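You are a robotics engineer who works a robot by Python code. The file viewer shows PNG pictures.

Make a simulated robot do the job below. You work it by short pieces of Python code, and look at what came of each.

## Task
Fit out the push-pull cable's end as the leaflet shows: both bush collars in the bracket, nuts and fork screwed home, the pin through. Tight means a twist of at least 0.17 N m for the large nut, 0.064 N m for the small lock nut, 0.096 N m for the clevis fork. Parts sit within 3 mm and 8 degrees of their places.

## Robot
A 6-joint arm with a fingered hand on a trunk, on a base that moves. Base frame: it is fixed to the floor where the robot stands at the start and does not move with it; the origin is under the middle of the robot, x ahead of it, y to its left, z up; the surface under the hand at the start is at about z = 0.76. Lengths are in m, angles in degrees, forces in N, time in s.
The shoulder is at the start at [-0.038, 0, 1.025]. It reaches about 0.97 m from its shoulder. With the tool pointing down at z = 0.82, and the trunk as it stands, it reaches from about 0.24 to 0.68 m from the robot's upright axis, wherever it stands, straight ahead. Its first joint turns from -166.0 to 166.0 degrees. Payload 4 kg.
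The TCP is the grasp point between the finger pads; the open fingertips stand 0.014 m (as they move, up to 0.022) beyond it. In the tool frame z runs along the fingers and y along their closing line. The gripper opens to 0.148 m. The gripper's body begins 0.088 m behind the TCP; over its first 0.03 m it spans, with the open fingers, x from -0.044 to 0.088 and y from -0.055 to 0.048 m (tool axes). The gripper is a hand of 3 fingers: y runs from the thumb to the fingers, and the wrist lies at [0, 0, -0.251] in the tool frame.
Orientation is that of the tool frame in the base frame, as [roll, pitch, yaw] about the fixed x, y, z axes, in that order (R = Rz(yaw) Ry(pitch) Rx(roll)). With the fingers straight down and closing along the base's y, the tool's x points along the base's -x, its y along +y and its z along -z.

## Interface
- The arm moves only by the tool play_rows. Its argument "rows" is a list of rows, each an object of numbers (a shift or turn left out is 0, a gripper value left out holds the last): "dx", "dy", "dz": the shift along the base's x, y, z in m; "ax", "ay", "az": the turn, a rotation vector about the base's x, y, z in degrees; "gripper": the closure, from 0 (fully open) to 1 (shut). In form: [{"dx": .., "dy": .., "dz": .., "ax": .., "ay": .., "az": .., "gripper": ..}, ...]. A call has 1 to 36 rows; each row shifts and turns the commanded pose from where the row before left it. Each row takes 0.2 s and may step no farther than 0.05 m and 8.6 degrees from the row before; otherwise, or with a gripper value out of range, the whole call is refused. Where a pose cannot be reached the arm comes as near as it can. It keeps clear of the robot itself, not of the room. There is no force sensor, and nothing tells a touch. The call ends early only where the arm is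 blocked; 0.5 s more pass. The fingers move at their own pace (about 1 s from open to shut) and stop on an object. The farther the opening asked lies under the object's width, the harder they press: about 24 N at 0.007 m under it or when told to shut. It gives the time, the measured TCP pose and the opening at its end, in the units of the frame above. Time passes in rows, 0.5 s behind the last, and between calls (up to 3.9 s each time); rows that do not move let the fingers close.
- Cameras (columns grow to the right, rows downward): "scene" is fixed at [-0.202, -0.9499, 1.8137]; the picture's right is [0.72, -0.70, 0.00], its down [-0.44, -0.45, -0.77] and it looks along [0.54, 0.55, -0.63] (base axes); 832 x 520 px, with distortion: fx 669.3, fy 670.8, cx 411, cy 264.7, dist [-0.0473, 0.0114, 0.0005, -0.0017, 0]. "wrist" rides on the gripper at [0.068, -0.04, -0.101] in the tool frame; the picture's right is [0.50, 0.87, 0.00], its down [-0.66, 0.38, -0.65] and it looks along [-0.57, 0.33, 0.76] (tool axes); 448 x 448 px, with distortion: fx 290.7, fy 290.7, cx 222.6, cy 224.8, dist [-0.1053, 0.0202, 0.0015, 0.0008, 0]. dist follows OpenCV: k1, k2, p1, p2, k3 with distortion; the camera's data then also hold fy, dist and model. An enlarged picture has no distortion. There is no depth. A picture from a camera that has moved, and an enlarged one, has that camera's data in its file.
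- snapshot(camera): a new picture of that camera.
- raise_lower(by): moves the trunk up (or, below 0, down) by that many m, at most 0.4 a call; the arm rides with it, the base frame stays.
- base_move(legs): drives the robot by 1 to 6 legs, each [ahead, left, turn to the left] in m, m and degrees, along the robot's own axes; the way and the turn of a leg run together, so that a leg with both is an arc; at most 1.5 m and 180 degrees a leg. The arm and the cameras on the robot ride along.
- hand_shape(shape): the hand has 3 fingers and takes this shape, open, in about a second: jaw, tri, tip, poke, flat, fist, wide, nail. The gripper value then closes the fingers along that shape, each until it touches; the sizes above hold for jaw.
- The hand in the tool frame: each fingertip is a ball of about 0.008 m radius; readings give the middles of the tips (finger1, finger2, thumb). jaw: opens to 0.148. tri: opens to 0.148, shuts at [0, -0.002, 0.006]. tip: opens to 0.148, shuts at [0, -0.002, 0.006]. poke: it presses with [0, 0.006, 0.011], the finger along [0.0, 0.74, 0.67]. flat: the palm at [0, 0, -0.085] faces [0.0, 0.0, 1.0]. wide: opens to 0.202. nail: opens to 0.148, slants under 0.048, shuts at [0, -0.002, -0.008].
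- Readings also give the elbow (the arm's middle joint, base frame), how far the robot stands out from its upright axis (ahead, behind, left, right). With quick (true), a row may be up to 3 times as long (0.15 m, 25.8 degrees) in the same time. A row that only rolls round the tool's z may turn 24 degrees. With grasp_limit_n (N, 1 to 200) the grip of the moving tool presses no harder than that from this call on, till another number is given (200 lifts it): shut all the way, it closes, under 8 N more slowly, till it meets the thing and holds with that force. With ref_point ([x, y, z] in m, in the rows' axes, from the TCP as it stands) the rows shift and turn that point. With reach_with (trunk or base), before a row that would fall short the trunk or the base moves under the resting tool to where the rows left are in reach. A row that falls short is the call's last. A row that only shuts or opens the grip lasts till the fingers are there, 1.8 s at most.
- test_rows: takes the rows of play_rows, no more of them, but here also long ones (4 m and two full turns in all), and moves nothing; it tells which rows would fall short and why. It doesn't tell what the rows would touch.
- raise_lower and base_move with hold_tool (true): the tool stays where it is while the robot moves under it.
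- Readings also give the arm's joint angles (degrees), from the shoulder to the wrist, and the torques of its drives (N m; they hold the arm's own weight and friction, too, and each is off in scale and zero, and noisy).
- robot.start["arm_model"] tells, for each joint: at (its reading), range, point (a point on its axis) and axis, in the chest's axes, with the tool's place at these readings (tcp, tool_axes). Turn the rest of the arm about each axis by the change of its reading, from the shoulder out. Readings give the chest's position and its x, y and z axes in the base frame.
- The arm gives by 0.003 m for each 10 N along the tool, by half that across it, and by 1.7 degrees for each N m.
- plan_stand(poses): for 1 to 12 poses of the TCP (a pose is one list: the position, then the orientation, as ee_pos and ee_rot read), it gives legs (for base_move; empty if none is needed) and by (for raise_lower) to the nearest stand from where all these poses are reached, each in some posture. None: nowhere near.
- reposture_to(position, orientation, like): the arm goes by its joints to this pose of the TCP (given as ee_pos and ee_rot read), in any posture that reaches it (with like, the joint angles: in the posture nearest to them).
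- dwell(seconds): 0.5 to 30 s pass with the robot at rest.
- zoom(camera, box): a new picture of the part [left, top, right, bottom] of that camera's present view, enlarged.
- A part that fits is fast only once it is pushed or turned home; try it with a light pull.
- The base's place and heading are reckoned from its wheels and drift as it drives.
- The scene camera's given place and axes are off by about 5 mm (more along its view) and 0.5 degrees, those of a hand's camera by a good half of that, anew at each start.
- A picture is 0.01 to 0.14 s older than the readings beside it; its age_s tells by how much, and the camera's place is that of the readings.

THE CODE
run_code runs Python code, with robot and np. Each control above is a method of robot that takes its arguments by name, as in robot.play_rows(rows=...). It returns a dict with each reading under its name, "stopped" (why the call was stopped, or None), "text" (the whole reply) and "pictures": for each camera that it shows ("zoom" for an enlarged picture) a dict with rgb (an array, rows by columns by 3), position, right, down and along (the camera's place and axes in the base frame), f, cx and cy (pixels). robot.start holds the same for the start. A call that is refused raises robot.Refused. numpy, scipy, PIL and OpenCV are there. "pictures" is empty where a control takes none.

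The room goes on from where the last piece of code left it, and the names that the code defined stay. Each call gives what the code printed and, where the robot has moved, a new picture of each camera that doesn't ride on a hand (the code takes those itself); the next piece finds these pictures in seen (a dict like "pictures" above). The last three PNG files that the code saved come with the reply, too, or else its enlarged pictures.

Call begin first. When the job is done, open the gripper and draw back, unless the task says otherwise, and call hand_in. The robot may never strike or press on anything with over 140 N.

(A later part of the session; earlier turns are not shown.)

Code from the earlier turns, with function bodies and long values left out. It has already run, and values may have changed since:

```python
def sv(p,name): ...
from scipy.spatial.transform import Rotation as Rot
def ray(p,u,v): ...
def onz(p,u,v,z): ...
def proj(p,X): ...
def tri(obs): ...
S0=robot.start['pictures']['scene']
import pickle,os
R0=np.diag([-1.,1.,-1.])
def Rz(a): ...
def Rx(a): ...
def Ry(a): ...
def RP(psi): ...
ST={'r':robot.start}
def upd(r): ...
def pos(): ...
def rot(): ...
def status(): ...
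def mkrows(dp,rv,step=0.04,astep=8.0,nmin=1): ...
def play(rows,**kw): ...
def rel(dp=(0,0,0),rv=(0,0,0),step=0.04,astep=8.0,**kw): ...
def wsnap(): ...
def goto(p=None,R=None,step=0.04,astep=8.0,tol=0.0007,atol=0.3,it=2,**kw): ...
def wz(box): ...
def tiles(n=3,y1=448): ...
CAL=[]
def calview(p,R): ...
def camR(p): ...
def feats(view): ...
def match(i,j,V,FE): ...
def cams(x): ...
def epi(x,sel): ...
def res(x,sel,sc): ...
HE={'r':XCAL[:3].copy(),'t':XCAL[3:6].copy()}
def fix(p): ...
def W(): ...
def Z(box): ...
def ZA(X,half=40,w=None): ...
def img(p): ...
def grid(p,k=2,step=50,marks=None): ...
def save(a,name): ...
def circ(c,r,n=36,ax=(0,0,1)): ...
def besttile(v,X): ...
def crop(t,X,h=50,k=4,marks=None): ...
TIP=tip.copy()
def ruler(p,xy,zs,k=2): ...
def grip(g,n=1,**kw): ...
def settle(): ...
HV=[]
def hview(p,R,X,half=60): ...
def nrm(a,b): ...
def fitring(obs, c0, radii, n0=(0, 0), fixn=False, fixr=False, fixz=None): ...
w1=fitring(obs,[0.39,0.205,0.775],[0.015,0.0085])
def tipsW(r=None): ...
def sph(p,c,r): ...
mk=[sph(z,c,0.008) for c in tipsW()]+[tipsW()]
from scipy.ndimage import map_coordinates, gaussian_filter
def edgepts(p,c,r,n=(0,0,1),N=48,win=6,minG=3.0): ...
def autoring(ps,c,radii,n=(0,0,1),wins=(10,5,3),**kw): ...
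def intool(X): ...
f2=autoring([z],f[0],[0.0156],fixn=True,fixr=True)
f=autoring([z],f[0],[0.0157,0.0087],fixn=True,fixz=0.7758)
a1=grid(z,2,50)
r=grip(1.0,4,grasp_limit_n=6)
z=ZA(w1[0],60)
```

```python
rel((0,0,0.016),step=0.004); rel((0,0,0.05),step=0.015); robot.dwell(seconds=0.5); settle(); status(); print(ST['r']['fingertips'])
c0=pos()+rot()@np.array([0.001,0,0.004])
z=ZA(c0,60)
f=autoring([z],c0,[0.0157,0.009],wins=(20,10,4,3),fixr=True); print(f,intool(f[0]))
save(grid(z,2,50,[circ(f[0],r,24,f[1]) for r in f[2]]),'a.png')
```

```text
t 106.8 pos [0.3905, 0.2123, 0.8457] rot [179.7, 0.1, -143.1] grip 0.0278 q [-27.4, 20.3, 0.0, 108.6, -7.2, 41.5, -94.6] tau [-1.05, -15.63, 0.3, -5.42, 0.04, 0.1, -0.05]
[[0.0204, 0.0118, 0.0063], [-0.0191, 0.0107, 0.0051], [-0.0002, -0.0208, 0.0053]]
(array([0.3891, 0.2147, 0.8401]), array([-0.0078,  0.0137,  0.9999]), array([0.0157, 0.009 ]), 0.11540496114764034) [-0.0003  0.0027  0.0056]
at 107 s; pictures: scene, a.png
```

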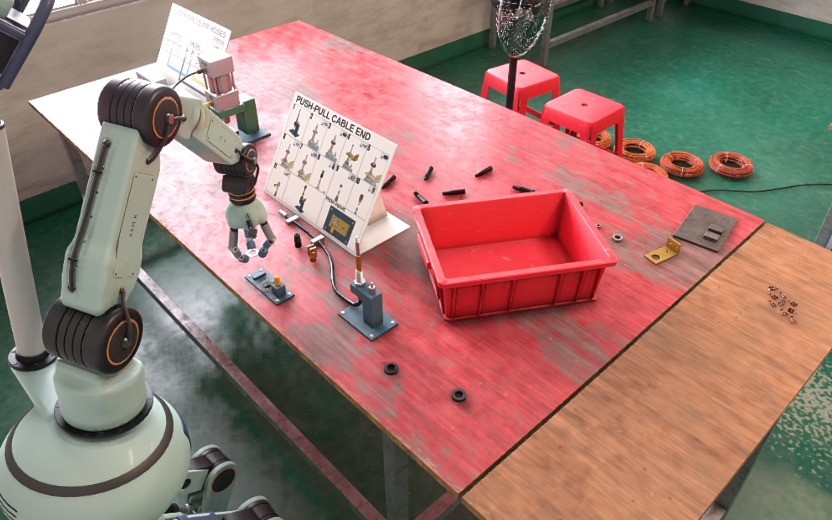

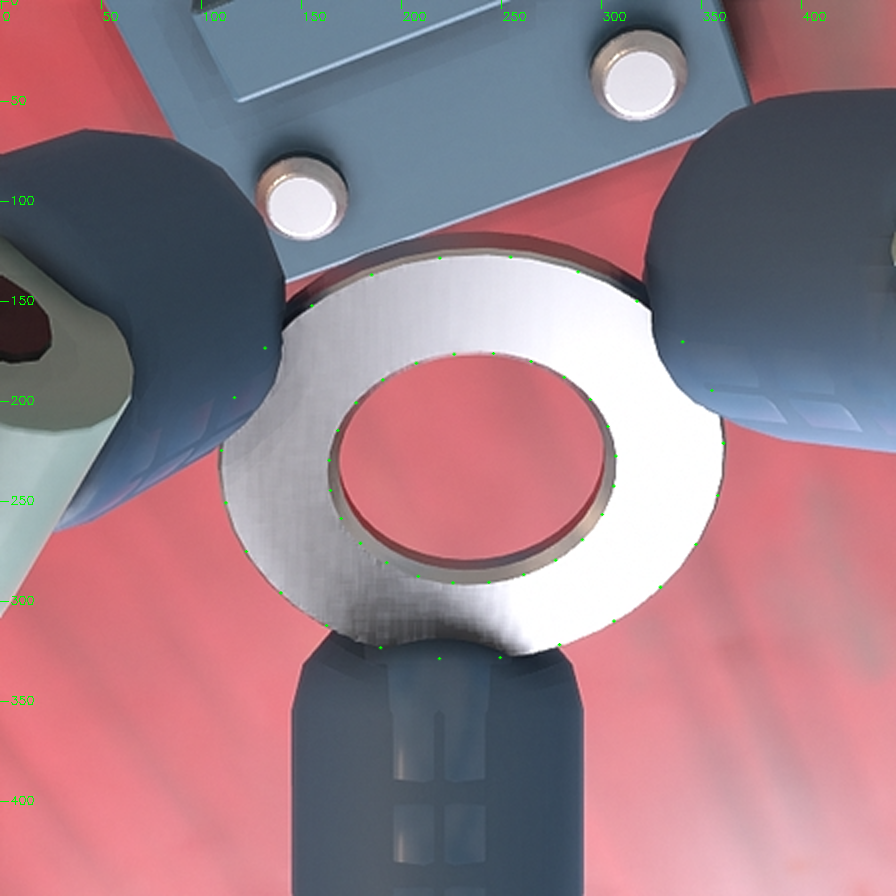

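```python
held=intool(f[0])
def over(X,R,off): return np.array(X)-R@off
goto((0.39,0.2,1.015),RP(37),it=0,step=0.03)
R=RP(-60)
goto(over(TIP+[0,0,0.022],R,held),R,step=0.03,it=1); robot.dwell(seconds=0.5); settle(); status()
w=W(); sv(w,'b.png')
z=ZA(TIP+[0,0,0.011],60,w)
f=autoring([z],pos()+rot()@held,[0.0157,0.009],wins=(8,4,3),fixr=True); print(f,intool(f[0]))
z2=ZA(TIP,25,w)
save(np.hstack([grid(z,2,50,[circ(f[0],r,24,f[1]) for r in f[2]]+[circ(TIP,0.00275,12)]),grid(z2,2,50,[circ(TIP,0.00275,12)])]),'a.png')
pg=np.array([0.487,-0.104,0.88])
CR=[crop(besttile(v,pg),pg,h=60) for v in CAL]
save(np.vstack([np.hstack([grid(c,3,20) for c in CR[:5]]),np.hstack([grid(c,3,20) for c in CR[5:]])]),'c.png')
```

```text
t 113.3 pos [0.4862, -0.0653, 1.0076] rot [180.0, 0.1, 120.0] grip 0.0268 q [7.8, 14.1, 0.0, 86.4, 1.4, 68.7, -38.0] tau [0.34, -16.24, 0.04, -7.0, 0.07, 0.07, -0.08]
(array([ 0.4895, -0.064 ,  1.0005]), array([-0.0384,  0.023 ,  0.999 ]), array([0.0157, 0.009 ]), 0.15906804256204843) [-0.0004  0.0035  0.0071]
at 113 s; pictures: scene, b.png, a.png, c.png
```

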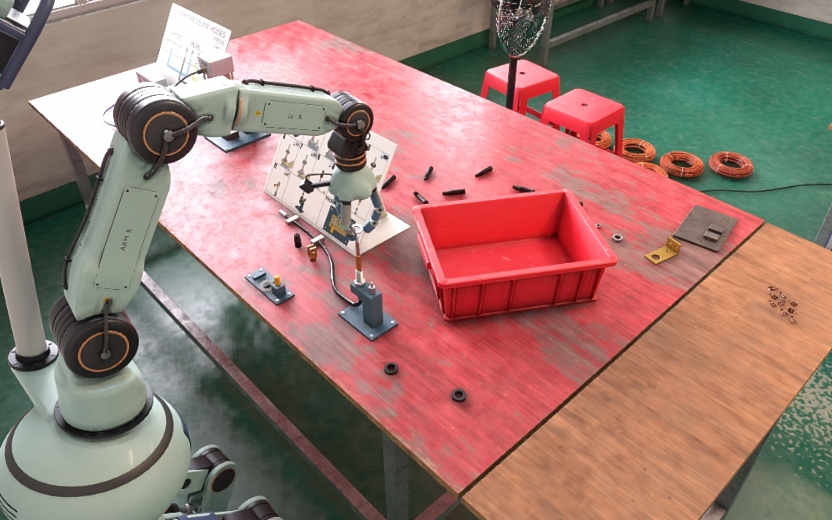

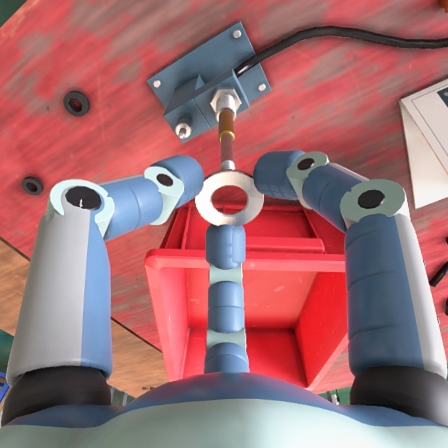

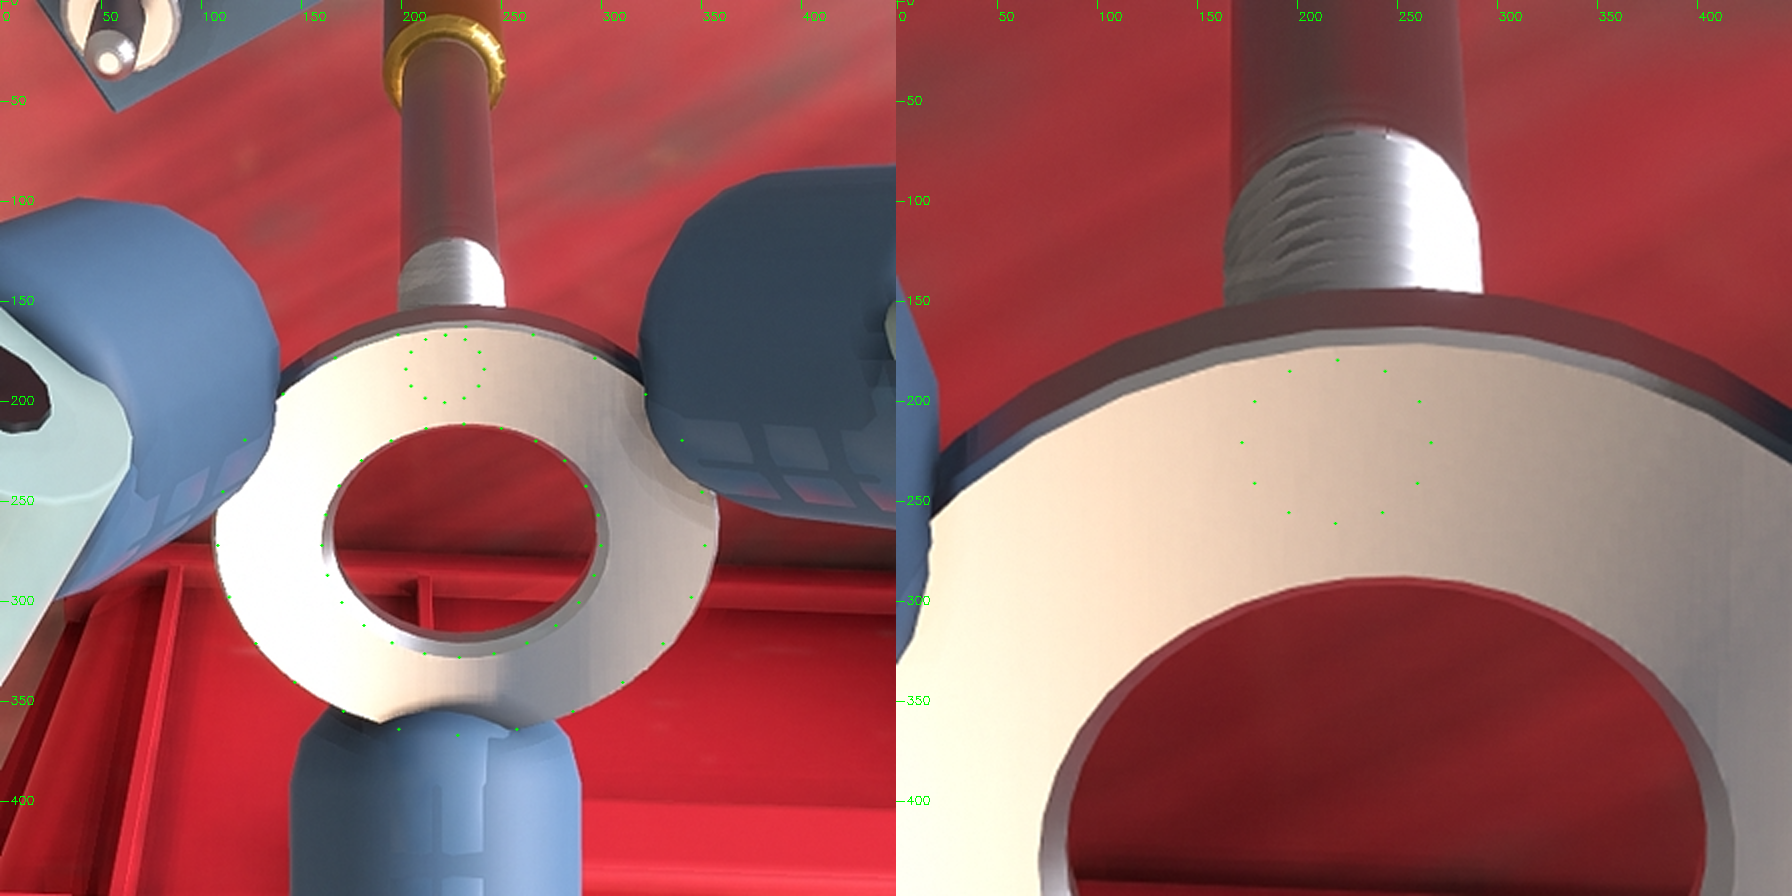

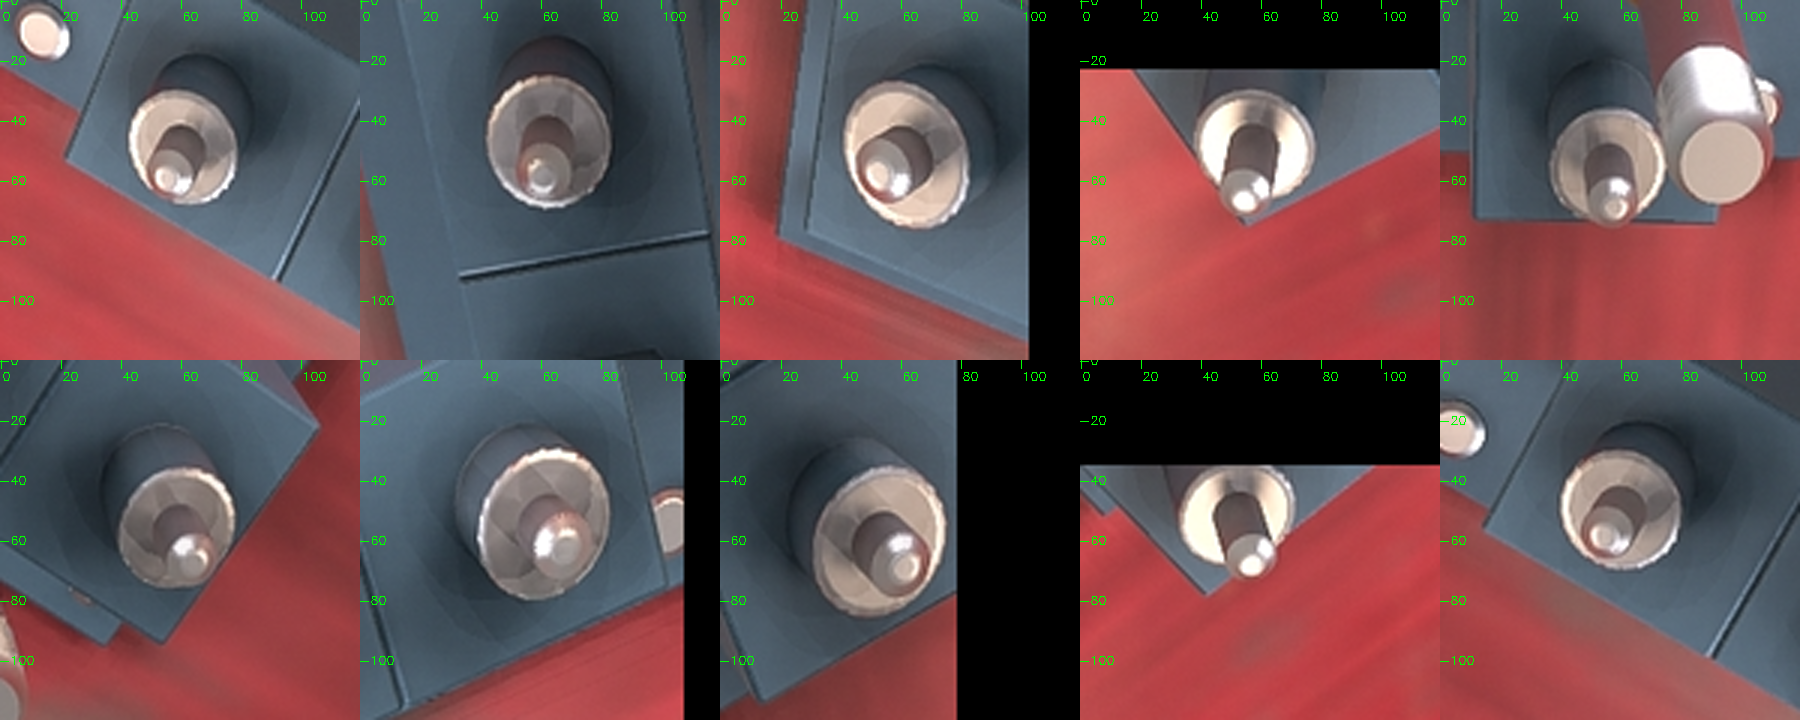

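```python
PEG,e=tri([(CR[0],56.5,59.5),(CR[1],60,58),(CR[2],54,58),(CR[3],54.5,67),(CR[4],58,69),(CR[5],62.5,67.5),(CR[6],68,62.5),(CR[7],61,68.5),(CR[8],57,68.5),(CR[9],55,59)]); print('peg',PEG,e)
print('shoulder',autoring(CR,PEG-[0,0,0.012],[0.0072],wins=(5,3,2),fixn=True))
held=np.array([0.0002,0.0022,0.0047]); R=RP(-60)
def axis(z): return np.array([TIP[0],TIP[1],z])
goto(over(axis(0.995),R,held),R,step=0.01,it=1); status()
goto(over(axis(0.95),R,held),R,step=0.008,it=0); status()
goto(over(axis(0.905),R,held),R,step=0.008,it=1); robot.dwell(seconds=0.5); settle(); status()
w=W(); sv(w,'b.png'); z=ZA(axis(0.895),60,w)
save(grid(z,2,50,[circ(pos()+rot()@held,0.0088,24),circ(axis(0.895),0.0068,24),circ(axis(0.8635),0.008,24)]),'a.png')
```

```text
peg [ 0.4863 -0.1054  0.8842] [0.21, 0.45, 0.25, 0.28, 0.19, 0.61, 0.08, 0.22, 0.42, 0.09]
shoulder (array([ 0.4862, -0.1055,  0.8711]), array([0., 0., 1.]), array([0.0069]), 0.18769531841297127)
t 114.4 pos [0.4858, -0.0645, 0.9993] rot [179.9, 0.1, 119.9] grip 0.0268 q [7.8, 14.5, 0.0, 87.3, 1.5, 67.4, -38.1] tau [0.39, -16.72, -0.07, -6.74, -0.02, 0.01, 0.01]
t 116.0 pos [0.4873, -0.0665, 0.9553] rot [180.0, 0.0, 120.4] grip 0.0268 q [7.8, 17.0, 0.0, 91.1, 1.5, 61.1, -38.8] tau [0.65, -17.13, -0.16, -6.37, 0.09, -0.01, -0.08]
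t 118.8 pos [0.4845, -0.0643, 0.909] rot [180.0, 0.1, 119.9] grip 0.0268 q [7.4, 19.7, 0.0, 94.8, 1.5, 54.8, -38.1] tau [0.47, -16.76, -0.35, -6.52, 0.07, 0.1, -0.05]
at 119 s; pictures: scene, b.png, a.png
```

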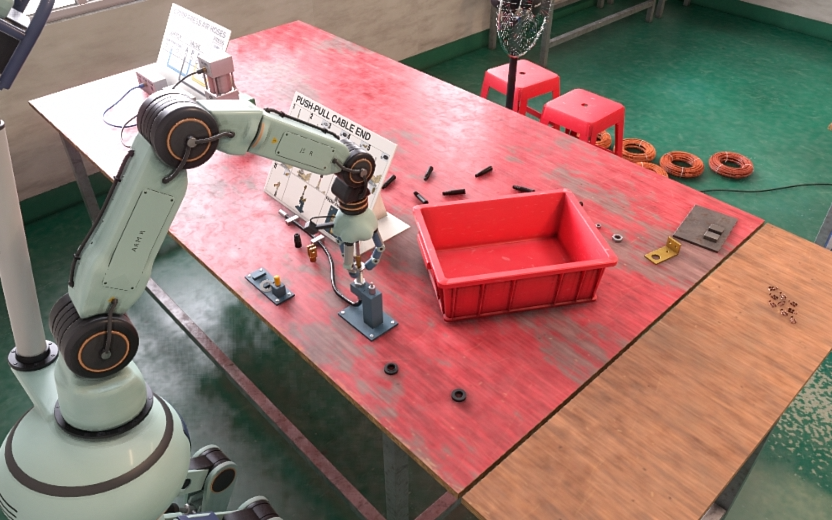

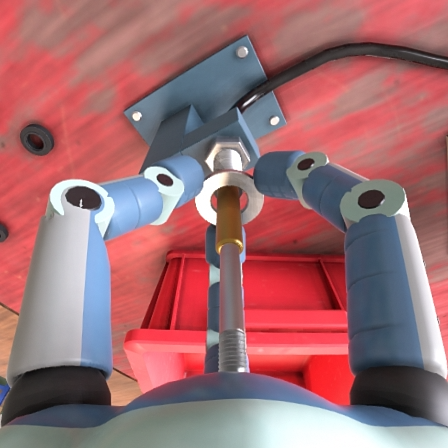

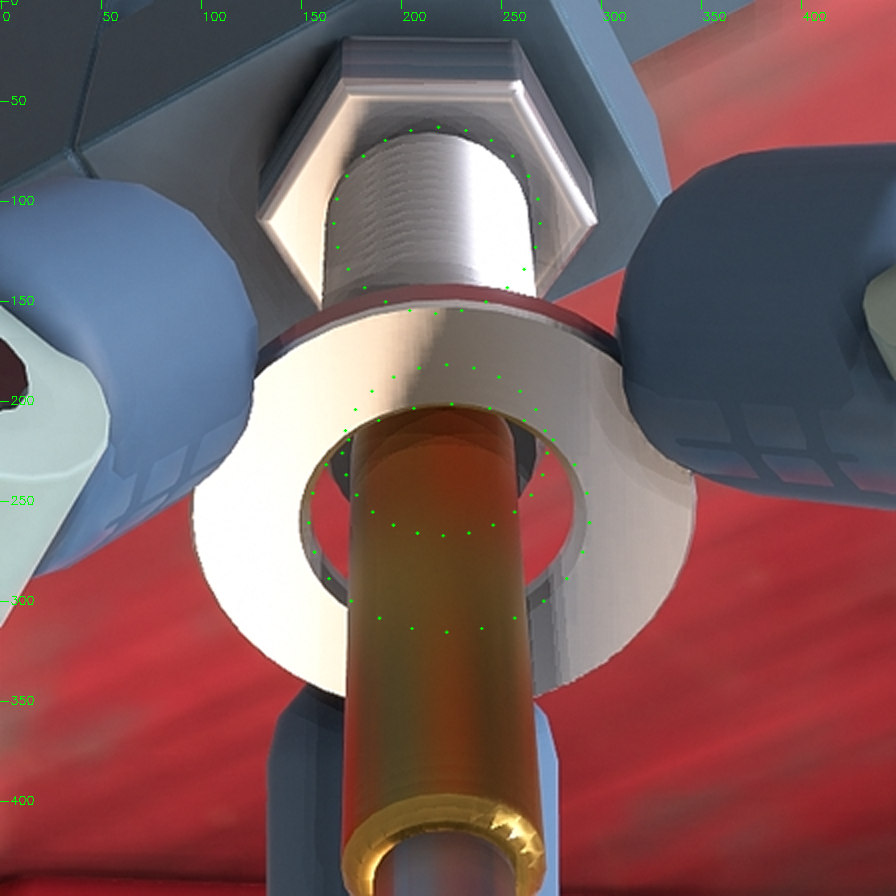

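```python
rel(-0.0005*np.array(w['right'])+np.array([0,0,-0.004]),step=0.002); status()
rel((0,0,-0.0055),step=0.002); settle(); status()
w=W(); z=ZA(axis(0.895),60,w)
save(grid(z,2,50,[circ(pos()+rot()@held,0.0088,24)]),'a.png')
```

```text
t 119.8 pos [0.4845, -0.0642, 0.9053] rot [180.0, 0.1, 119.9] grip 0.0277 q [7.5, 20.2, 0.0, 94.8, 1.6, 54.3, -38.2] tau [0.48, -17.23, 0.15, -6.54, 0.03, 0.12, -0.01]
t 121.1 pos [0.487, -0.0653, 0.8992] rot [180.0, 0.1, 119.9] grip 0.0276 q [7.4, 20.7, 0.0, 95.1, 1.5, 53.6, -38.1] tau [0.52, -17.34, 0.09, -6.2, 0.13, 0.09, -0.03]
at 121 s; pictures: scene, a.png
```

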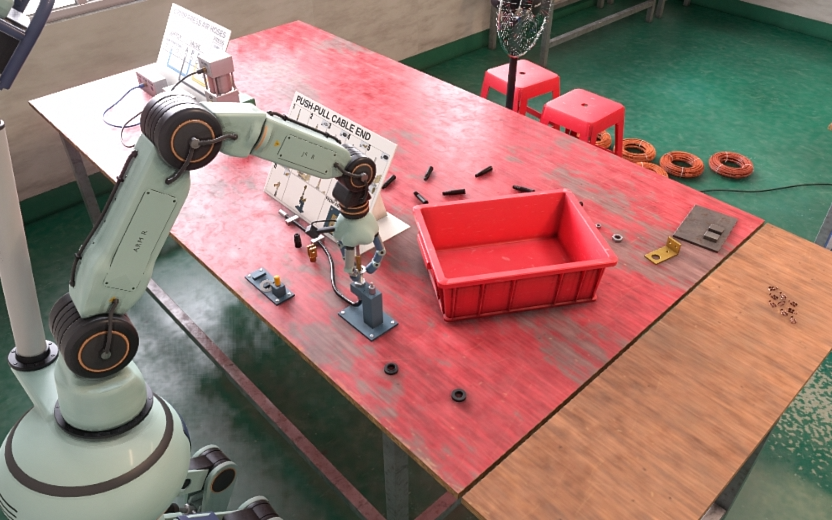

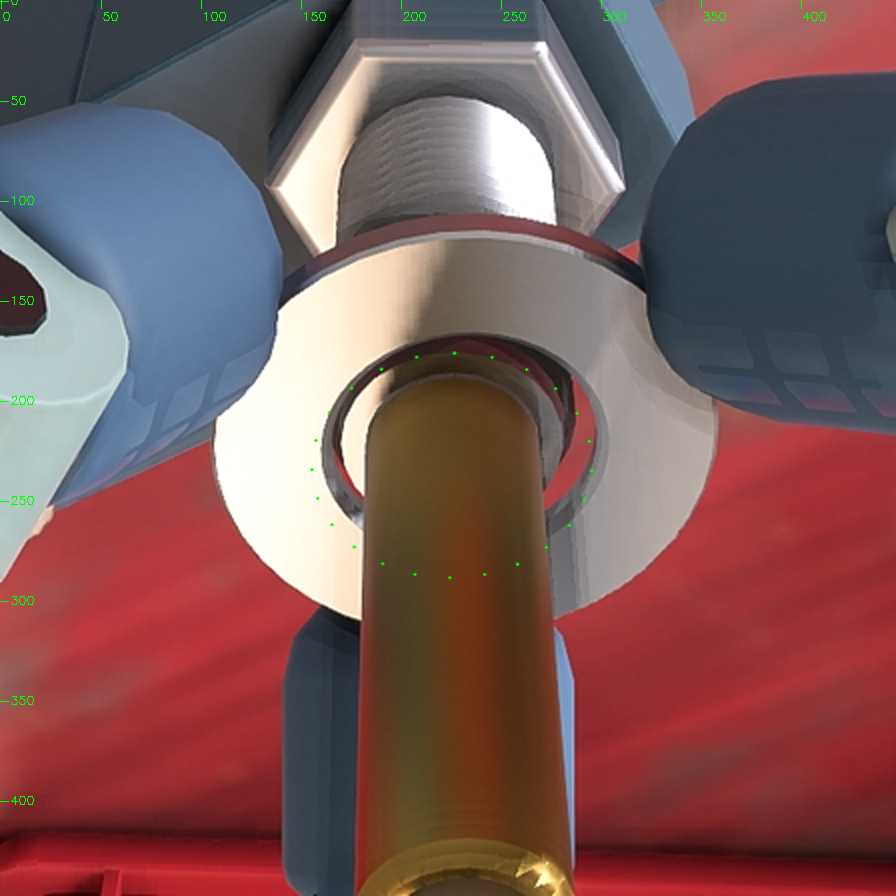

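```python
rel(-0.0005*np.array(w['right'])+np.array([0,0,-0.0008]),step=0.002); settle(); status()
grip(0.72,4); status()
w=W(); z=ZA(axis(0.88),60,w)
save(grid(z,2,50),'a.png')
```

```text
t 121.7 pos [0.4871, -0.0654, 0.899] rot [180.0, 0.1, 119.9] grip 0.0272 q [7.4, 20.7, 0.0, 95.1, 1.6, 53.6, -38.2] tau [0.14, -17.16, -0.14, -6.27, 0.19, 0.16, -0.04]
t 123.3 pos [0.487, -0.0652, 0.899] rot [180.0, 0.1, 119.9] grip 0.0416 q [7.4, 20.7, 0.0, 95.1, 1.6, 53.6, -38.2] tau [0.42, -17.22, -0.14, -6.55, 0.06, 0.06, -0.08]
at 123 s; pictures: scene, a.png
```

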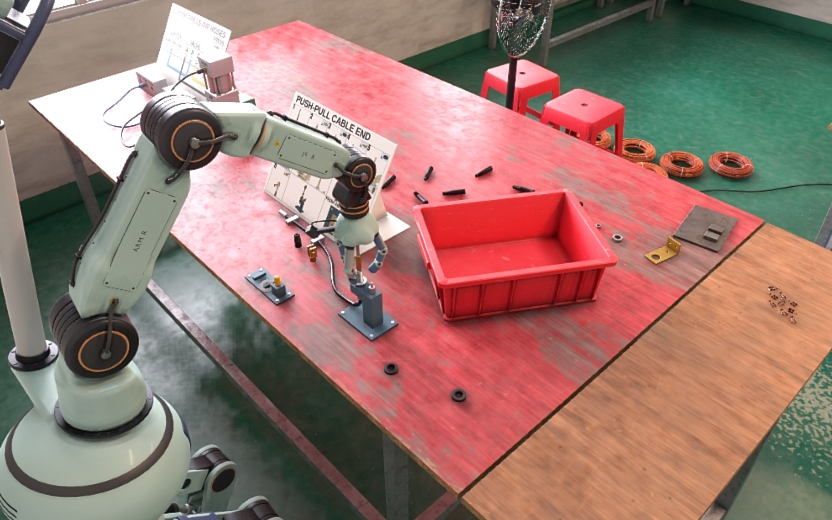

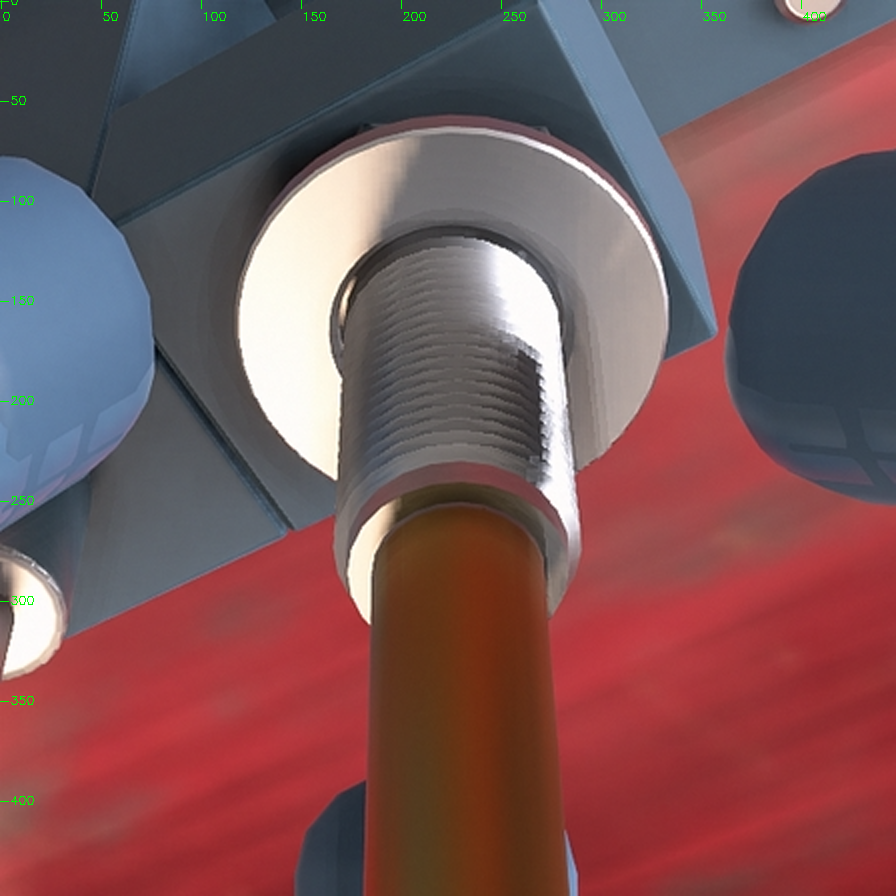

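```python
print(autoring([z],axis(0.864),[0.0155],fixn=True,fixr=True,wins=(12,6,3)))
# tool pose from the picture's own camera data
CT_R=np.array([[0.5,0.866,0],[-0.6563,0.3783,-0.6528],[-0.5648,0.3273,0.7576]])
acc=[];acp=[]
for v in CAL0 if 'CAL0' in globals() else pickle.load(open('cal.pkl','rb')):
    q=v['w']; acc.append(q['tR'].T@camR(q)); acp.append(q['tR'].T@(q['position']-q['tp']))
print(np.array(acp)*1000)
U,_,Vt=np.linalg.svd(np.median(acc,0)); CT_R=U@Vt; CT_p=np.median(acp,0)
def toolof(p):
    o,Rn_=p['raw']; R=Rn_@CT_R.T; return o-R@CT_p,R
print(toolof(z)[0],pos())
AM=robot.start['arm_model']
def fk(r=None):
    r=ST['r'] if r is None else r
    p=np.array(AM['tcp']); R=np.array(AM['tool_axes']).T; J=[]
    for k in range(6,-1,-1):
        a=np.array(AM['axis'][k])
        if not a.any(): continue
        Q=Rot.from_rotvec(a/np.linalg.norm(a)*(r['joint angles'][k]-AM['at'][k]),degrees=True).as_matrix(); c=np.array(AM['point'][k])
        p=c+Q@(p-c); R=Q@R
    C=np.array(r['chest axes']).T
    return np.array(r['chest position'])+C@p,C@R
print('fk',fk()[0],ST['r']['chest position'],ST['r']['robot x, y, heading'])
rel((0,0,0.125),step=0.015); status(); print('fk',fk()[0],ST['r']['chest position'])
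goto((0.40,-0.25,1.02),RP(-30),it=0); grip(0.3)
HV=[]
XbU=np.array([0.425,-0.24,0.765])
hview((0.425,-0.245,0.85),RP(-30),XbU,35); print('fk',fk()[0])
hview((0.425,-0.245,0.85),RP(-120),XbU,35); print('fk',fk()[0])
save(np.hstack([grid(z,2) for z in HV]),'a.png')
```

```text
(array([ 0.4864, -0.0625,  0.866 ]), array([0., 0., 1.]), array([0.0155]), 0.167896779911)
[[  68.8224  -38.8    -101.8203]
 [  68.5748  -39.4619 -102.4889]
 [  69.4298  -40.6868 -101.1691]
 [  69.028   -39.889  -101.1904]
 [  68.2529  -40.6892 -101.381 ]
 [  68.0038  -39.6185 -102.869 ]
 [  66.5374  -38.877  -103.8351]
 [  67.3894  -39.8181 -101.5654]
 [  67.7826  -39.7307 -101.9335]
 [  68.3863  -39.9945 -101.2264]]
[ 0.4865 -0.0638  0.8989] [ 0.487  -0.0652  0.899 ]
fk [ 0.485  -0.0639  0.8987] [-0.0681, 0.0003, 1.0305] [-0.0014, -0.0033, -0.2]
t 125.6 pos [0.4879, -0.0626, 1.0248] rot [179.9, 0.1, 119.9] grip 0.0416 q [7.6, 13.6, 0.0, 84.1, 1.4, 71.5, -37.8] tau [0.08, -15.72, 0.37, -7.54, 0.07, 0.14, -0.06]
fk [ 0.4868 -0.0627  1.0266] [-0.0681, 0.0003, 1.0305]
t 130.8 pos [0.4219, -0.2445, 0.8535] rot [-179.8, -0.1, 149.7] grip 0.1022 q [29.1, 25.0, 0.0, 98.8, 6.9, 47.0, -93.1] tau [1.58, -17.61, 0.03, -5.9, 0.08, 0.03, -0.06]
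fk [ 0.4213 -0.244   0.8518]
t 134.4 pos [0.4265, -0.2452, 0.8476] rot [179.9, 0.0, 60.2] grip 0.1022 q [28.9, 25.9, 0.0, 98.1, 7.1, 46.6, -3.5] tau [1.76, -17.73, -0.06, -5.91, 0.1, 0.1, -0.09]
fk [ 0.4262 -0.2445  0.8469]
at 134 s; pictures: scene, a.png
```

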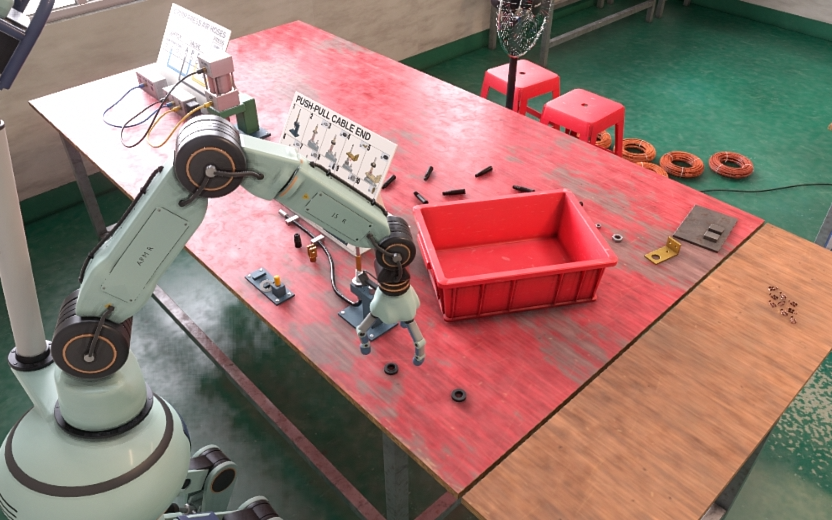

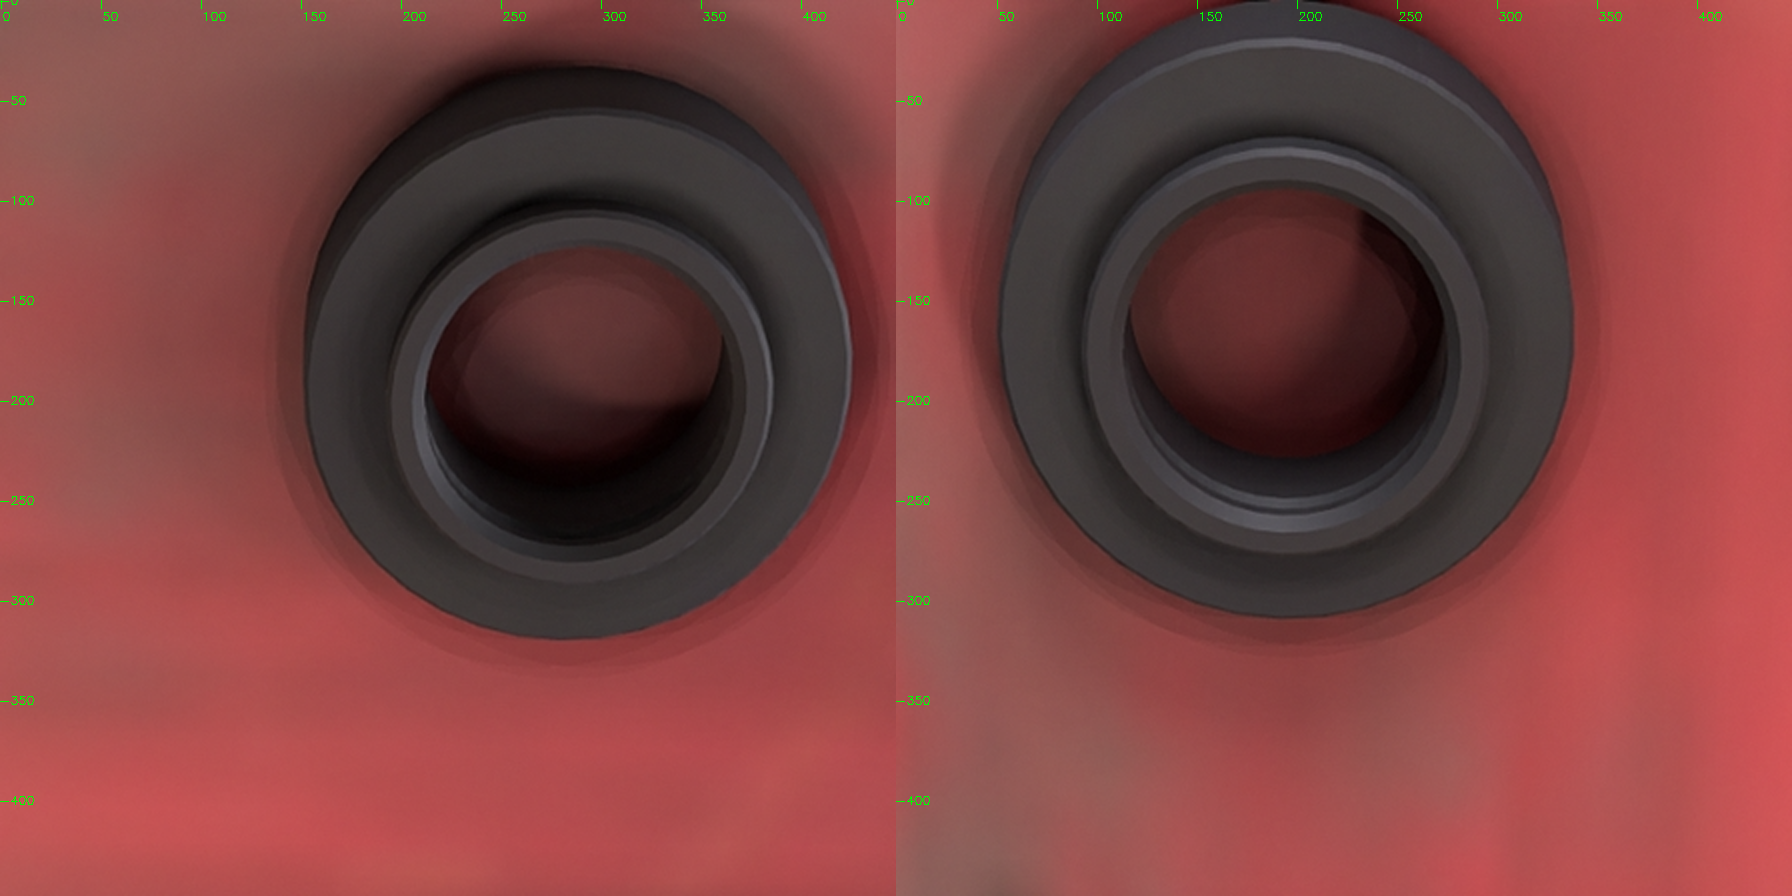

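```python
CT_p=np.array([0.0682,-0.0398,-0.1015])
CAMR=CT_R@Rot.from_rotvec(HE['r']).as_matrix(); CAMP=CT_p+CT_R@HE['t']
def rawpose(r=None,cam=True):
    r=ST['r'] if r is None else r
    ps=[np.array(r['ee_pos'],float)]; Rs=[Rot.from_euler('xyz',r['ee_rot'],degrees=True).as_matrix()]
    a,b=fk(r); U,_,Vt=np.linalg.svd(b); ps.append(a); Rs.append(U@Vt)
    if cam:
        q=robot.snapshot(camera='wrist')['pictures']['wrist']; R=camR(q)@CT_R.T; ps.append(np.array(q['position'])-R@CT_p); Rs.append(R)
    return np.mean(ps,0),Rot.from_matrix(Rs).mean().as_matrix()
EST={}
def reset_est(): EST['p'],EST['R']=rawpose()
reset_est()
def pos(): return EST['p'].copy()
def rot(): return EST['R'].copy()
LOG=[]
def play(rows,K=0.35,**kw):
    moved=False
    for i in range(0,len(rows),36):
        part=rows[i:i+36]; r=upd(robot.play_rows(rows=part,**kw))
        if r.get('stopped'): print(r['text']); reset_est(); return r
        ref=np.array(kw['ref_point']) if 'ref_point' in kw else np.zeros(3)
        for w_ in part:
            d=np.array([w_.get(k,0.) for k in ('dx','dy','dz')]); Q=Rot.from_rotvec([w_.get(k,0.) for k in ('ax','ay','az')],degrees=True).as_matrix()
            EST['p']=EST['p']+ref+d-Q@ref; ref=Q@ref; EST['R']=Q@EST['R']; moved|=bool(d.any() or abs(np.trace(Q)-3)>1e-9)
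    if moved:
        p,R=rawpose(); dp=p-EST['p']; dr=Rot.from_matrix(R@EST['R'].T).as_rotvec(); LOG.append(np.r_[dp*1000,np.degrees(dr)])
        EST['inn']=LOG[-1]
        if np.linalg.norm(dp)>0.004 or np.linalg.norm(dr)>0.02: print('large innovation',LOG[-1]); 
        if K>0 and (np.linalg.norm(dp)>0.004 or np.linalg.norm(dr)>0.02): K=1
        EST['p']=EST['p']+K*dp; EST['R']=Rot.from_rotvec(K*dr).as_matrix()@EST['R']
    return r
def rel(dp=(0,0,0),rv=(0,0,0),step=0.04,astep=8.0,**kw):
    return play(mkrows(np.array(dp,float),np.array(rv,float),step,astep)+[dict(dx=0.0)],**kw)
def goto(p=None,R=None,step=0.03,astep=8.0,it=0,tol=0.0007,**kw):
    p=pos() if p is None else np.array(p,float); R=rot() if R is None else R
    for k in range(it+1):
        dp=p-pos(); rv=Rot.from_matrix(R@rot().T).as_rotvec(degrees=True)
        if k>0 and (np.linalg.norm(dp)<tol or np.linalg.norm(dp)>0.01): break
        r=rel(dp,rv,step,astep,**kw)
        if r.get('stopped'): return r
    return ST['r']
def fix(p):
    q=dict(p); q['raw']=(np.array(p['position']),camR(p)); q['tp']=pos(); q['tR']=rot()
    q['position']=pos()+rot()@CAMP; q['right'],q['down'],q['along']=(rot()@CAMR).T; q['fixed']=True
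    return q
def psi(R=None):
    R=rot() if R is None else R
    M=R@R0.T; return np.degrees(np.arctan2(M[1,0],M[0,0]))
def status():
    r=ST['r']; print('t',r['time'],'est',pos(),'psi %.1f'%psi(),'inn',np.round(EST.get('inn',np.zeros(6)),1),'grip',r['grip_width'],'q',r['joint angles'],'tau',r['joint torques'])
def hview(p,R,X,half=60):
    goto(p,R); status(); w=W(); z=ZA(X,half,w); HV.append(z); return z
obs=[(HV[0],0,[(153,188),(424,178),(290,56),(283,319)]),(HV[1],0,[(53,165),(337,165),(193,22),(195,308)])]
bU=fitring(obs,XbU,[0.016],fixn=True); print(bU)
obs=[(HV[0],0,[(196,197),(385,195),(293,107),(287,290)]),(HV[1],0,[(96,175),(294,175),(194,76),(195,276)]),(HV[0],1,[(206,200),(373,196),(293,121),(287,280)]),(HV[1],1,[(114,175),(282,175),(195,90),(195,265)])]
print(fitring(obs,XbU,[0.011,0.009],fixn=True))
upd(robot.hand_shape(shape='jaw')); grip(0.68,3)
goto((bU[0][0],bU[0][1],0.80),RP(-60)); status()
goto((bU[0][0],bU[0][1],0.79),RP(-60),step=0.005); status()
z=ZA(bU[0],55); f=autoring([z],bU[0],bU[2],fixn=True,fixz=bU[0][2]); print(f)
save(grid(z,2,50,[circ(f[0],r,24) for r in f[2]]),'a.png')
```

```text
(array([ 0.4213, -0.2334,  0.7653]), array([0., 0., 1.]), array([0.0148]), 0.5412431976767849)
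(array([ 0.4214, -0.2333,  0.7675]), array([0., 0., 1.]), array([0.0103, 0.009 ]), 0.6038078803090378)
t 139.9 est [ 0.4215 -0.2332  0.7998] psi -60.0 inn [ 0.4  0.4 -0.7  0.1 -0.  -0. ] grip 0.0459 q [27.6, 29.5, 0.0, 101.2, 7.9, 40.0, -63.2] tau [1.43, -17.71, 0.14, -5.06, 0.16, -0.01, -0.08]
t 140.8 est [ 0.4213 -0.2333  0.7901] psi -60.1 inn [-0.   0.3  0.4  0.1 -0.  -0.2] grip 0.0459 q [27.5, 30.4, 0.0, 101.5, 8.1, 38.8, -63.2] tau [1.7, -18.38, -0.04, -5.69, 0.02, 0.17, 0.0]
numpy/_core/fromnumeric.py:3860: RuntimeWarning: Mean of empty slice.
  return _methods._mean(a, axis=axis, dtype=dtype,
numpy/_core/_methods.py:144: RuntimeWarning: invalid value encountered in scalar divide
  ret = ret.dtype.type(ret / rcount)
(array([ 0.4213, -0.2334,  0.7653]), array([0., 0., 1.]), array([0.0148]), nan)
at 141 s; pictures: scene, a.png
```

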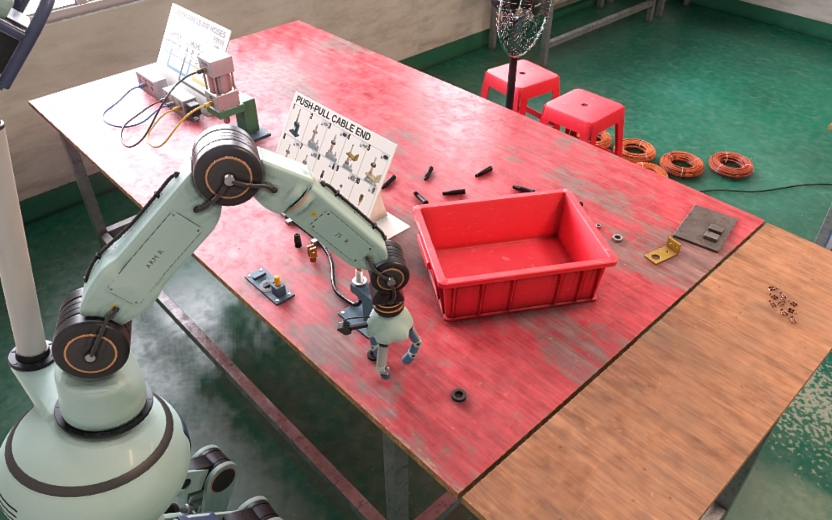

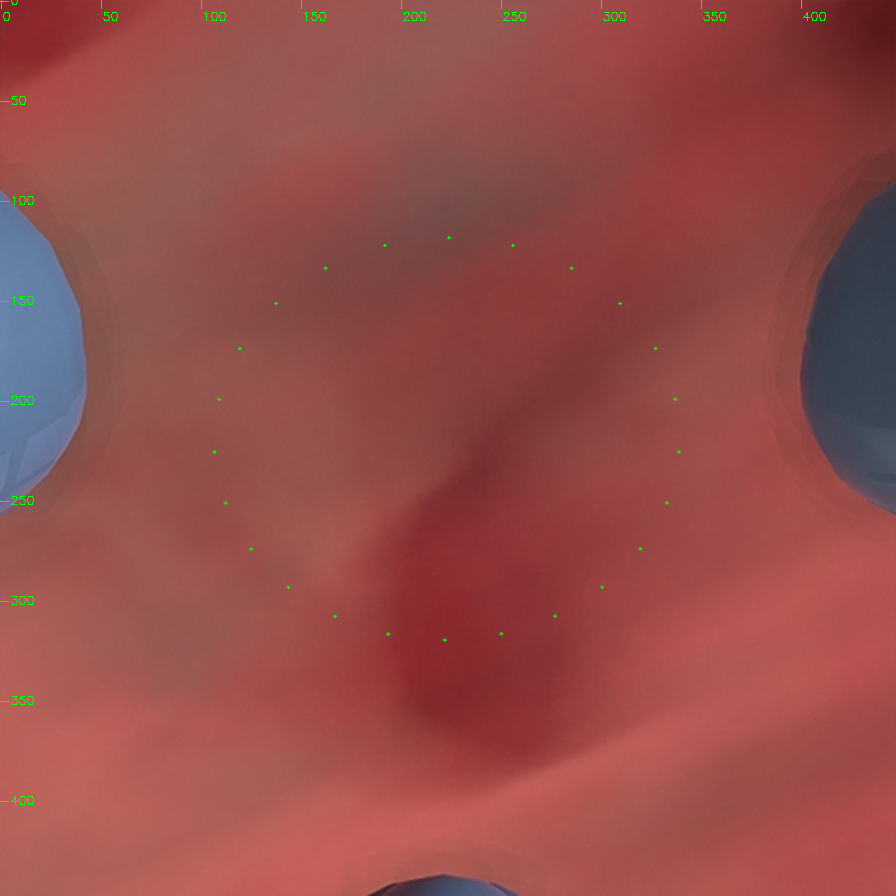

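```python
w=W(); sv(w,'a.png'); print(w['position'],w['raw'][0],w['along'],w['raw'][1][:,2]); print(z['position'],z['raw'][0],z['cx'],z['cy'],z['f'])
r=robot.zoom(camera='scene',box=[330,300,470,410]); sv(r['pictures']['zoom'],'b.png')
print(ST['r']['ee_pos'])
```

```text
[ 0.352  -0.1959  0.8933] [ 0.3534 -0.1954  0.8926] [ 0.5661 -0.3225 -0.7586] [ 0.5649 -0.3272 -0.7576]
[ 0.352  -0.1959  0.8933] [ 0.3534 -0.1954  0.8926] 210.3 410.9 1162.6
[0.4216, -0.2323, 0.7905]
at 141 s; pictures: a.png, b.png
```

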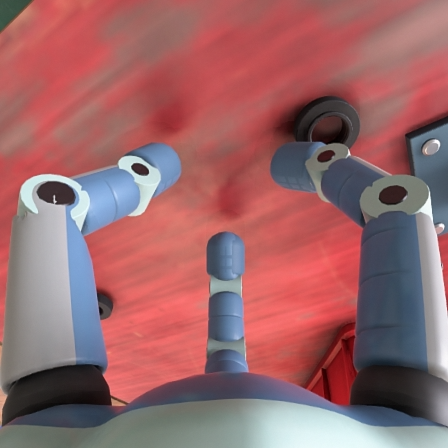

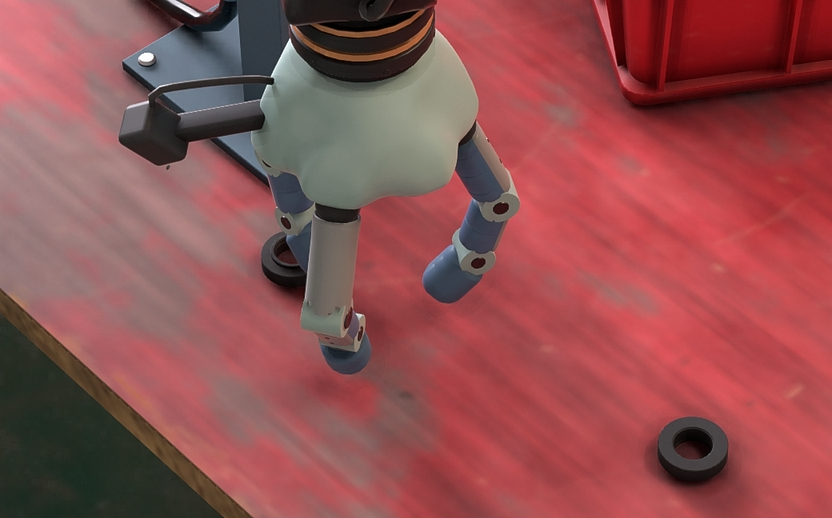

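```python
Xb=onz(w,328,123,0.7655); print(Xb)
rel((0,0,0.04),step=0.015)
HV=[]
hview((Xb[0]-0.005,Xb[1]-0.005,0.84),RP(-60),Xb,40)
sv(W(),'b.png')
f=autoring(HV,Xb,[0.0148],fixn=True,fixz=0.7653,wins=(25,10,4)); print(f)
save(grid(HV[0],2,50,[circ(f[0],r,24) for r in f[2]]),'a.png')
for u,v in ((339,314),(374,339),(398,322)): print(onz(S0,u,v,0.765))
```

```text
[ 0.4184 -0.1782  0.7655]
t 142.8 est [ 0.413  -0.1824  0.8392] psi -60.1 inn [-1.1  2.1 -2.3 -0.  -0.1 -0.2] grip 0.0459 q [22.8, 21.7, 0.0, 107.1, 6.3, 41.3, -57.0] tau [1.99, -16.12, -0.22, -5.46, 0.11, 0.2, -0.05]
(array([ 0.4196, -0.1792,  0.7653]), array([0., 0., 1.]), array([0.0136]), 0.26882865438036013)
[ 0.449  -0.0469  0.765 ]
[ 0.4535 -0.1609  0.765 ]
[ 0.5271 -0.159   0.765 ]
at 143 s; pictures: scene, b.png, a.png
```

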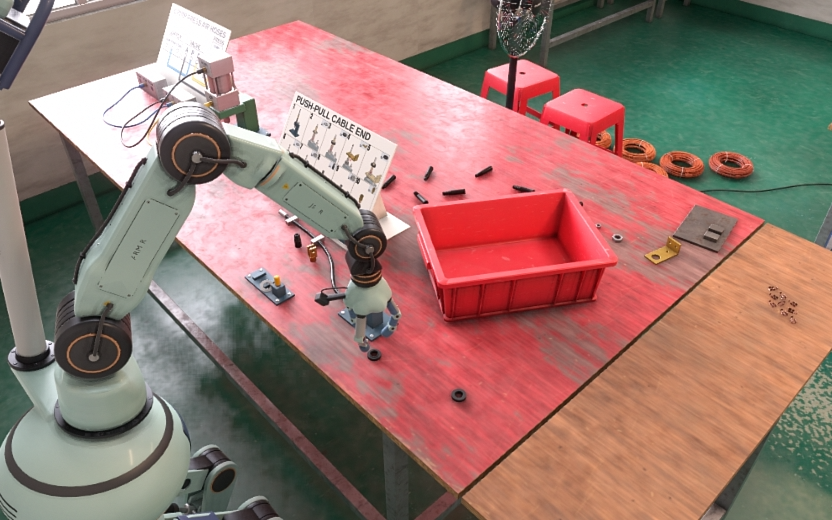

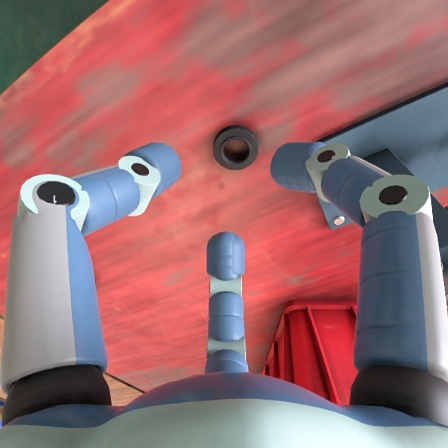

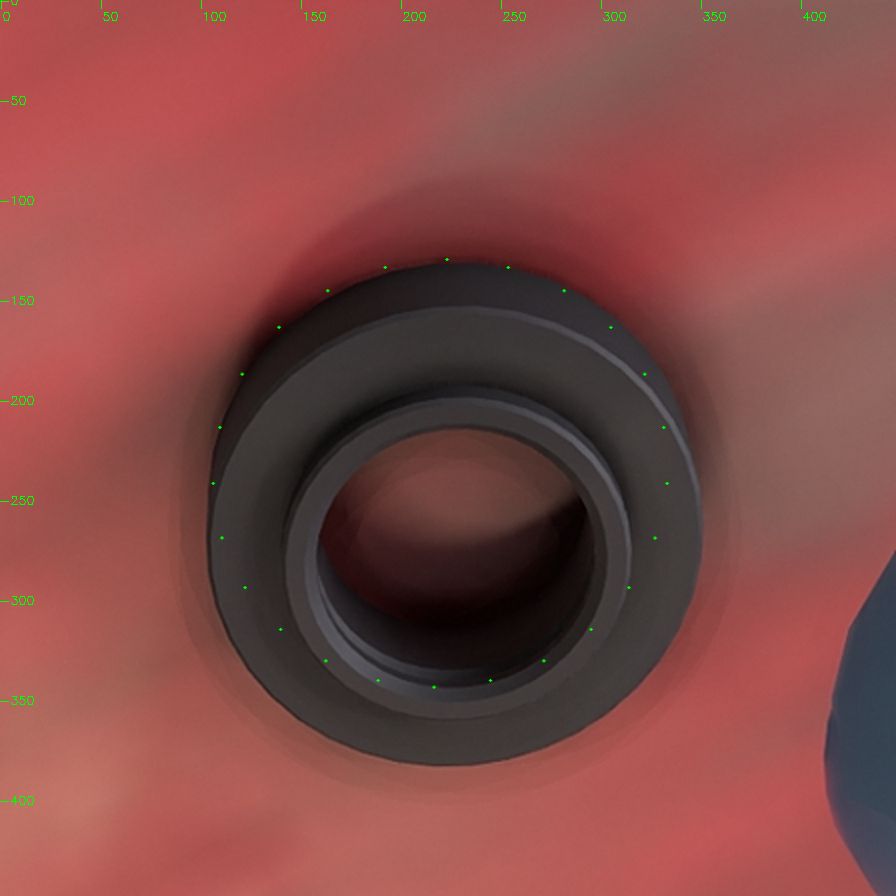

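```python
f=fitring([(HV[0],0,[(107,268),(349,258),(230,154),(222,382)])],Xb,[0.0148],fixn=True,fixz=0.7655); print(f); Xb=f[0]
goto((Xb[0],Xb[1],0.80),RP(-40),step=0.015); status()
goto((Xb[0],Xb[1],0.785),RP(-40),step=0.005); status()
z=ZA(Xb,55); f=autoring([z],Xb,[0.0148,],fixn=True,fixz=0.7655,wins=(5,3)); print(f)
save(grid(z,2,50,[circ(Xb,0.0148,24),circ(Xb+[0,0,0.0022],0.0103,24)]),'a.png')
```

```text
(array([ 0.4238, -0.1803,  0.7655]), array([0., 0., 1.]), array([0.0148]), 0.10762158977786788)
t 143.8 est [ 0.4242 -0.1808  0.8   ] psi -39.9 inn [ 1.2 -1.7  0.  -0.1  0.4  0.2] grip 0.0459 q [21.9, 27.1, 0.0, 105.0, 6.1, 38.3, -76.6] tau [1.59, -17.53, 0.23, -5.22, -0.02, -0.02, -0.09]
t 144.9 est [ 0.4236 -0.1804  0.7851] psi -40.0 inn [-0.6 -0.4  0.3 -0.   0.4 -0. ] grip 0.0459 q [21.7, 28.6, 0.0, 105.5, 6.4, 36.3, -76.5] tau [1.32, -17.99, -0.1, -4.75, 0.08, -0.01, -0.02]
(array([ 0.4235, -0.1804,  0.7655]), array([0., 0., 1.]), array([0.0145]), 0.20356406709642155)
at 145 s; pictures: scene, a.png
```

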